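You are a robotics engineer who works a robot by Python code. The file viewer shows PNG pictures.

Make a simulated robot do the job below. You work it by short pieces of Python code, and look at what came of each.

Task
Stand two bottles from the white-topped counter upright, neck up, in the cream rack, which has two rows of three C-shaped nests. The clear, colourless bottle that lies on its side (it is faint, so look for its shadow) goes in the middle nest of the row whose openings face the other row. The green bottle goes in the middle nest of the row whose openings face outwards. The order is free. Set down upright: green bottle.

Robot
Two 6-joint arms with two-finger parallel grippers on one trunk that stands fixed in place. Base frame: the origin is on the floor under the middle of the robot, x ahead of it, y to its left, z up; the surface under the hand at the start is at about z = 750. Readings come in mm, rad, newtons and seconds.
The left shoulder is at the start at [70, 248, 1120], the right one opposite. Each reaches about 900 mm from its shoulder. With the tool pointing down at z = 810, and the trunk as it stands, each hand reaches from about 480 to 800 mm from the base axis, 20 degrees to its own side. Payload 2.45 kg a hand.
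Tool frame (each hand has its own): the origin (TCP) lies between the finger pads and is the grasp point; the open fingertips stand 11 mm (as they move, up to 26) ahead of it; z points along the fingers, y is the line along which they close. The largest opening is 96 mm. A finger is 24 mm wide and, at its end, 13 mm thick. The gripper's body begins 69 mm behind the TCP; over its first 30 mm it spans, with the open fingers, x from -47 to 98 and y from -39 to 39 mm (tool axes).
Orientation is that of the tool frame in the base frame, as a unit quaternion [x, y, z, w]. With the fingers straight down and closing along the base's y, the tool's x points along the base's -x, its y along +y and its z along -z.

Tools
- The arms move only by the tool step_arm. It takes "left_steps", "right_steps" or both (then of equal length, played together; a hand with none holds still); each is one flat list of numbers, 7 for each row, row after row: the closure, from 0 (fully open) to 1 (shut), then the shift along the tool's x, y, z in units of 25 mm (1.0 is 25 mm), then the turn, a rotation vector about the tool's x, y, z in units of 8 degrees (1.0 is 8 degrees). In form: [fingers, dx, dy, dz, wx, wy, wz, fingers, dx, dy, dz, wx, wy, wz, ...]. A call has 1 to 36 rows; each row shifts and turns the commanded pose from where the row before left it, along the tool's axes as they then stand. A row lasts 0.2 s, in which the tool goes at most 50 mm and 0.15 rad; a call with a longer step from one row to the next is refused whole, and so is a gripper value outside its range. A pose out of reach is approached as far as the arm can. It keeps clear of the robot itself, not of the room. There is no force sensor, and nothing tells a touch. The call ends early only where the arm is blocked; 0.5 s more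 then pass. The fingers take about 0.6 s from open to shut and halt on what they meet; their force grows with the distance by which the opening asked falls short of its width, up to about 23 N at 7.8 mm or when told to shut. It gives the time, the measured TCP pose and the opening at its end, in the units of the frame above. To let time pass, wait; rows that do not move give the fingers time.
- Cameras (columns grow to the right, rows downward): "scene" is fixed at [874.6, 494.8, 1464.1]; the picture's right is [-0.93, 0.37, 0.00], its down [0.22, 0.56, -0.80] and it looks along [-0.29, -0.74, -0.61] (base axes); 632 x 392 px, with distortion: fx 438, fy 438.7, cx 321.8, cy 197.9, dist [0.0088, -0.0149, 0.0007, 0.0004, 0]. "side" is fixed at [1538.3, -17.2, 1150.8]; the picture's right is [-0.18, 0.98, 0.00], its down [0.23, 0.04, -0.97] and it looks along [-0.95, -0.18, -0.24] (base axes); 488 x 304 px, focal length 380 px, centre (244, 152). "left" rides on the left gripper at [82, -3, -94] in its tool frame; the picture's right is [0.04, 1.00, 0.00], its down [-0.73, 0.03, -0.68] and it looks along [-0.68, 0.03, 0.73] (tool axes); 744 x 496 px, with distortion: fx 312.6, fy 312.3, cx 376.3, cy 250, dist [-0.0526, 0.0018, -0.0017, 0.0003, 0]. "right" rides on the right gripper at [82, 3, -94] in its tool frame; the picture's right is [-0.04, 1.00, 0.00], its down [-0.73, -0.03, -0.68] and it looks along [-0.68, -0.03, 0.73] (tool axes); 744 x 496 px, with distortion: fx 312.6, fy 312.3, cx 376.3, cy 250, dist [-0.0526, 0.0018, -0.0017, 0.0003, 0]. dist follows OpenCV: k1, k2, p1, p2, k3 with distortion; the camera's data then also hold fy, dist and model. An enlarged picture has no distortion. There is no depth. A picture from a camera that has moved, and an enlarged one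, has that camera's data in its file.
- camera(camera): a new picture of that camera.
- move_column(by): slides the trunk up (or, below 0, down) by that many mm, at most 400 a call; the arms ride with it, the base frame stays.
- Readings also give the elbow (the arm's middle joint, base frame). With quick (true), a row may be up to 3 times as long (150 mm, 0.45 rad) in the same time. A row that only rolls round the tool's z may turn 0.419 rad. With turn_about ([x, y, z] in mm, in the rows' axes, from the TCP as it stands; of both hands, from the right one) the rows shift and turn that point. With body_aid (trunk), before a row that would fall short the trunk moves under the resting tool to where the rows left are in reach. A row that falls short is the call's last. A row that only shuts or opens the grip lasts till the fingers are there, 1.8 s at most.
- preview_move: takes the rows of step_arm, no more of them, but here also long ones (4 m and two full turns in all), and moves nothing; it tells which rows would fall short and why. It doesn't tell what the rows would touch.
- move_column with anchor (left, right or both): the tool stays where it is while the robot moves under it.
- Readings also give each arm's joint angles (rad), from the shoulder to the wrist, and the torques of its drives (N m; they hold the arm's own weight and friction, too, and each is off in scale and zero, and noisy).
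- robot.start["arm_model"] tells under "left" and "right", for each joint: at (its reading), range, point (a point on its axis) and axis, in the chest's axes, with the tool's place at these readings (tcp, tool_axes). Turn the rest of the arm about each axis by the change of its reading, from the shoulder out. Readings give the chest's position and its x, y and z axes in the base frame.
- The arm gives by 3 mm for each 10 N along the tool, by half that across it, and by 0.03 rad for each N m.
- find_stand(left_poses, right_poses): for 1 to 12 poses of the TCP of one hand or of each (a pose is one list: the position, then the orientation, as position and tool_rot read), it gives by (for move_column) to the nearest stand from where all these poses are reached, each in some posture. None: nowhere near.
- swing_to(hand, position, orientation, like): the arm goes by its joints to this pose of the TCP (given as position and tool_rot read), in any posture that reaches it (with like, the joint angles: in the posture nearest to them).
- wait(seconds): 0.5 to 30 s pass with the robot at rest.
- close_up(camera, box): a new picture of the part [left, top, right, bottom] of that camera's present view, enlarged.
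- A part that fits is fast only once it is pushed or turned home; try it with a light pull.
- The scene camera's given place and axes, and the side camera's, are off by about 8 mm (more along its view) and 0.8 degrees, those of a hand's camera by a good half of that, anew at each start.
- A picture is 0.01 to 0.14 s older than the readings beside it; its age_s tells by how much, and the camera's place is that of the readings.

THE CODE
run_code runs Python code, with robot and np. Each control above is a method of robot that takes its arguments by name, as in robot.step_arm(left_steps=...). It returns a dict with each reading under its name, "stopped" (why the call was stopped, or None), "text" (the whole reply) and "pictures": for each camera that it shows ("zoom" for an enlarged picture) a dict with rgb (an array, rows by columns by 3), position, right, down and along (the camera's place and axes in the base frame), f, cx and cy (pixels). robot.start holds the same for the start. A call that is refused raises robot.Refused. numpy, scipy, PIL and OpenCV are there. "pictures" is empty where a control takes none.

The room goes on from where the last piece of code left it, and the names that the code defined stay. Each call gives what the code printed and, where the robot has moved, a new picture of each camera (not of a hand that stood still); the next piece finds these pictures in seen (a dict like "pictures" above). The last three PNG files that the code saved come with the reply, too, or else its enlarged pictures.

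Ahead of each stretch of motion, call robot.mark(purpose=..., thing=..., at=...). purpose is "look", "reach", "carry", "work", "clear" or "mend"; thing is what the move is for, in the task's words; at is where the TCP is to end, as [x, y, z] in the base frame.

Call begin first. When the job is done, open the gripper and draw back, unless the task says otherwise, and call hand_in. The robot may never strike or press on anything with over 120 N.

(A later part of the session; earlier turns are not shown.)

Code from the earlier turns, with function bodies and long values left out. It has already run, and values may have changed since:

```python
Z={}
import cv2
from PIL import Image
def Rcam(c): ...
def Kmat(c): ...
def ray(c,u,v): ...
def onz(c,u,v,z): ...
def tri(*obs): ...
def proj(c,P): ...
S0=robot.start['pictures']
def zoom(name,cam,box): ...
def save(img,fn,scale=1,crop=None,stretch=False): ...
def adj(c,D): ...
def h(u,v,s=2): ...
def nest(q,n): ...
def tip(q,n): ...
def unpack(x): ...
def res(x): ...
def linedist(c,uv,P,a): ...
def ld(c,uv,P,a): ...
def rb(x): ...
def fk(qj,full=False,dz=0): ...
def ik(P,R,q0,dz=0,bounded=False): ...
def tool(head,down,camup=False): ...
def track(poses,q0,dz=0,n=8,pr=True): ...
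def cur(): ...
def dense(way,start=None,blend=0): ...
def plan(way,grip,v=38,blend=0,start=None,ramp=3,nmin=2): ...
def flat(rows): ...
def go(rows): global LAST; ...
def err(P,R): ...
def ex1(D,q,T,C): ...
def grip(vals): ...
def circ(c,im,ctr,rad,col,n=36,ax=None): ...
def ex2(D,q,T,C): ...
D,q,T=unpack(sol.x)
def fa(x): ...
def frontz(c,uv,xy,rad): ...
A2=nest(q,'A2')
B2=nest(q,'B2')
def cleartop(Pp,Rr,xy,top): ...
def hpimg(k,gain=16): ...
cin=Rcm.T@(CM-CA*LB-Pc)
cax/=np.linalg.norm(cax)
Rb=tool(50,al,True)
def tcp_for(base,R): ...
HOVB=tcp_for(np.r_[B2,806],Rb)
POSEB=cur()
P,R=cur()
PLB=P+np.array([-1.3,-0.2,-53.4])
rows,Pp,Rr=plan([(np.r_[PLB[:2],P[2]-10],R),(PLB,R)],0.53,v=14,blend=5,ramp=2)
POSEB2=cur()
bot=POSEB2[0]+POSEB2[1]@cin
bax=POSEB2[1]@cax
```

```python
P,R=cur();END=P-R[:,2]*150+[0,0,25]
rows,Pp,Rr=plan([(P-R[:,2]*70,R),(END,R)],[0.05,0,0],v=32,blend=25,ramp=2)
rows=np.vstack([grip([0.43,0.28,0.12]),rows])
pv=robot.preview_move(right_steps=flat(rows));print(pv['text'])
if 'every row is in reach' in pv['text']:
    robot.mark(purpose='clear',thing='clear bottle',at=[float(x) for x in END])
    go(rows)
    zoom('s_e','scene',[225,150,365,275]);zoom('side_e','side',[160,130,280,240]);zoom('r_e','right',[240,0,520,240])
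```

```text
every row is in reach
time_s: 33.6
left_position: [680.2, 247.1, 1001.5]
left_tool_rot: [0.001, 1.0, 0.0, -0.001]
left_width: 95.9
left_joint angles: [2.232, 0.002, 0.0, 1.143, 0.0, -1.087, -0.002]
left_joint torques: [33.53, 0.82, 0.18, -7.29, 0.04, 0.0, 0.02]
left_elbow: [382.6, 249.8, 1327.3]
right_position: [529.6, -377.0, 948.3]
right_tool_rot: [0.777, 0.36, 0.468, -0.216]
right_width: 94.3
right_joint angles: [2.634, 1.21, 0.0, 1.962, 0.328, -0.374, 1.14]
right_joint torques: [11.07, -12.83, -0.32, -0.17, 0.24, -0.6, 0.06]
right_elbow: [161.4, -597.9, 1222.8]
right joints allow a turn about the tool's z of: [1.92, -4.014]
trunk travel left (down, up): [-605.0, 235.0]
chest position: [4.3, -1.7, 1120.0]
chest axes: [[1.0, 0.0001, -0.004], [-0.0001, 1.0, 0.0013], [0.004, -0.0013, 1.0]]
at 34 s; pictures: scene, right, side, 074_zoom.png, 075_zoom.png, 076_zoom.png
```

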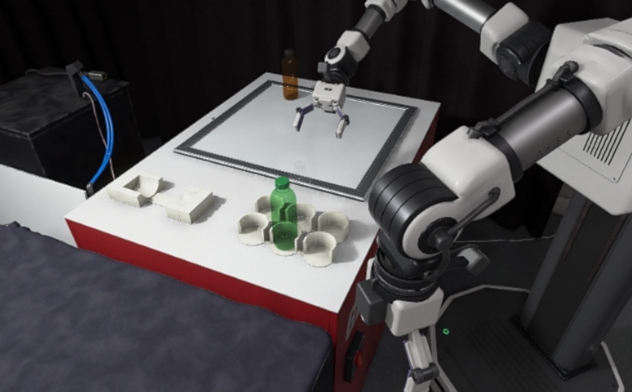

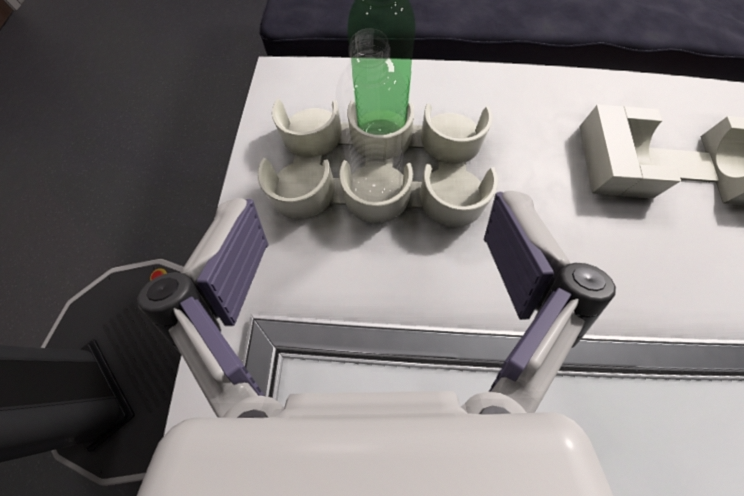

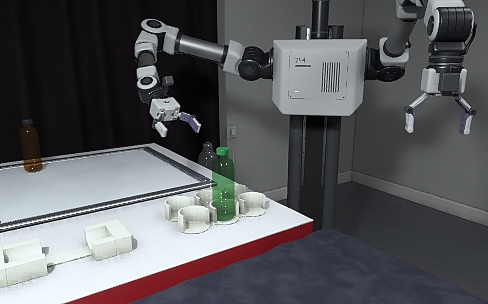

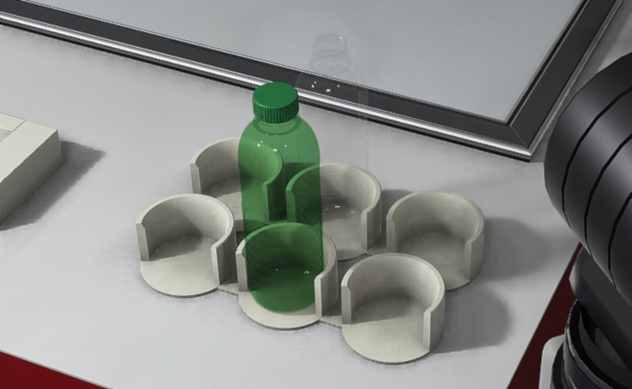

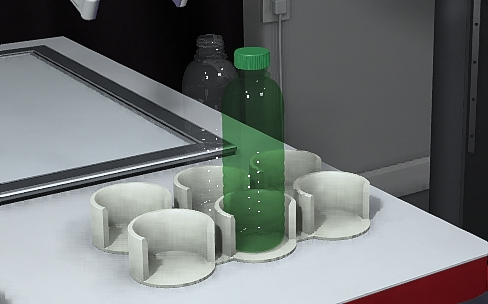

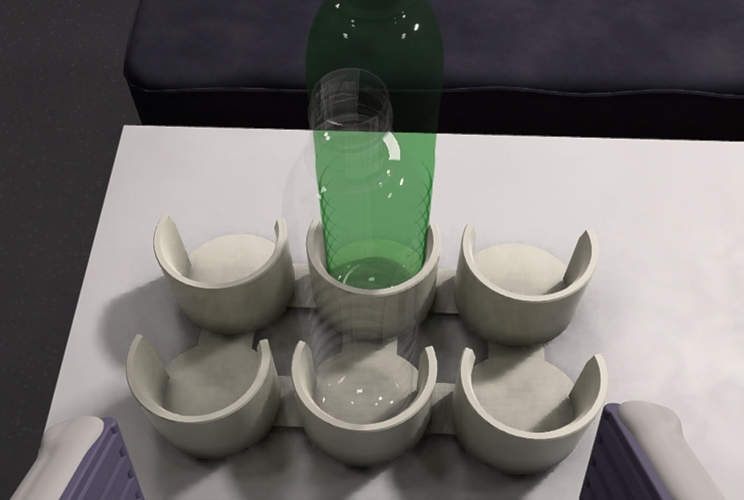

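```python
C={k:adj(Z[k],D) for k in Z}
print('clear mouth',tri((C['s_e'],329,42),(C['side_e'],210,37),(C['r_e'],352,92)),'nest',B2)
print('green cap',tri((C['s_e'],276,94),(C['side_e'],252,51)),'nest',A2)
print('brown bottle region change',np.abs(seen['side']['rgb'][115:175,18:45].astype(float)-S0['side']['rgb'][115:175,18:45]).mean())
```

```text
clear mouth (array([ 616.8, -274.8,  929.2]), [0.8, 1.1, 1.0]) nest [ 615.95 -276.16]
green cap (array([ 672.7, -221.1,  932.7]), [0.1, 0.1]) nest [ 672.2  -219.77]
brown bottle region change 1.294650205761317
at 34 s; pictures: none, as the robot has not moved
```

Request:
hand_in()

```text
Handed in.
```

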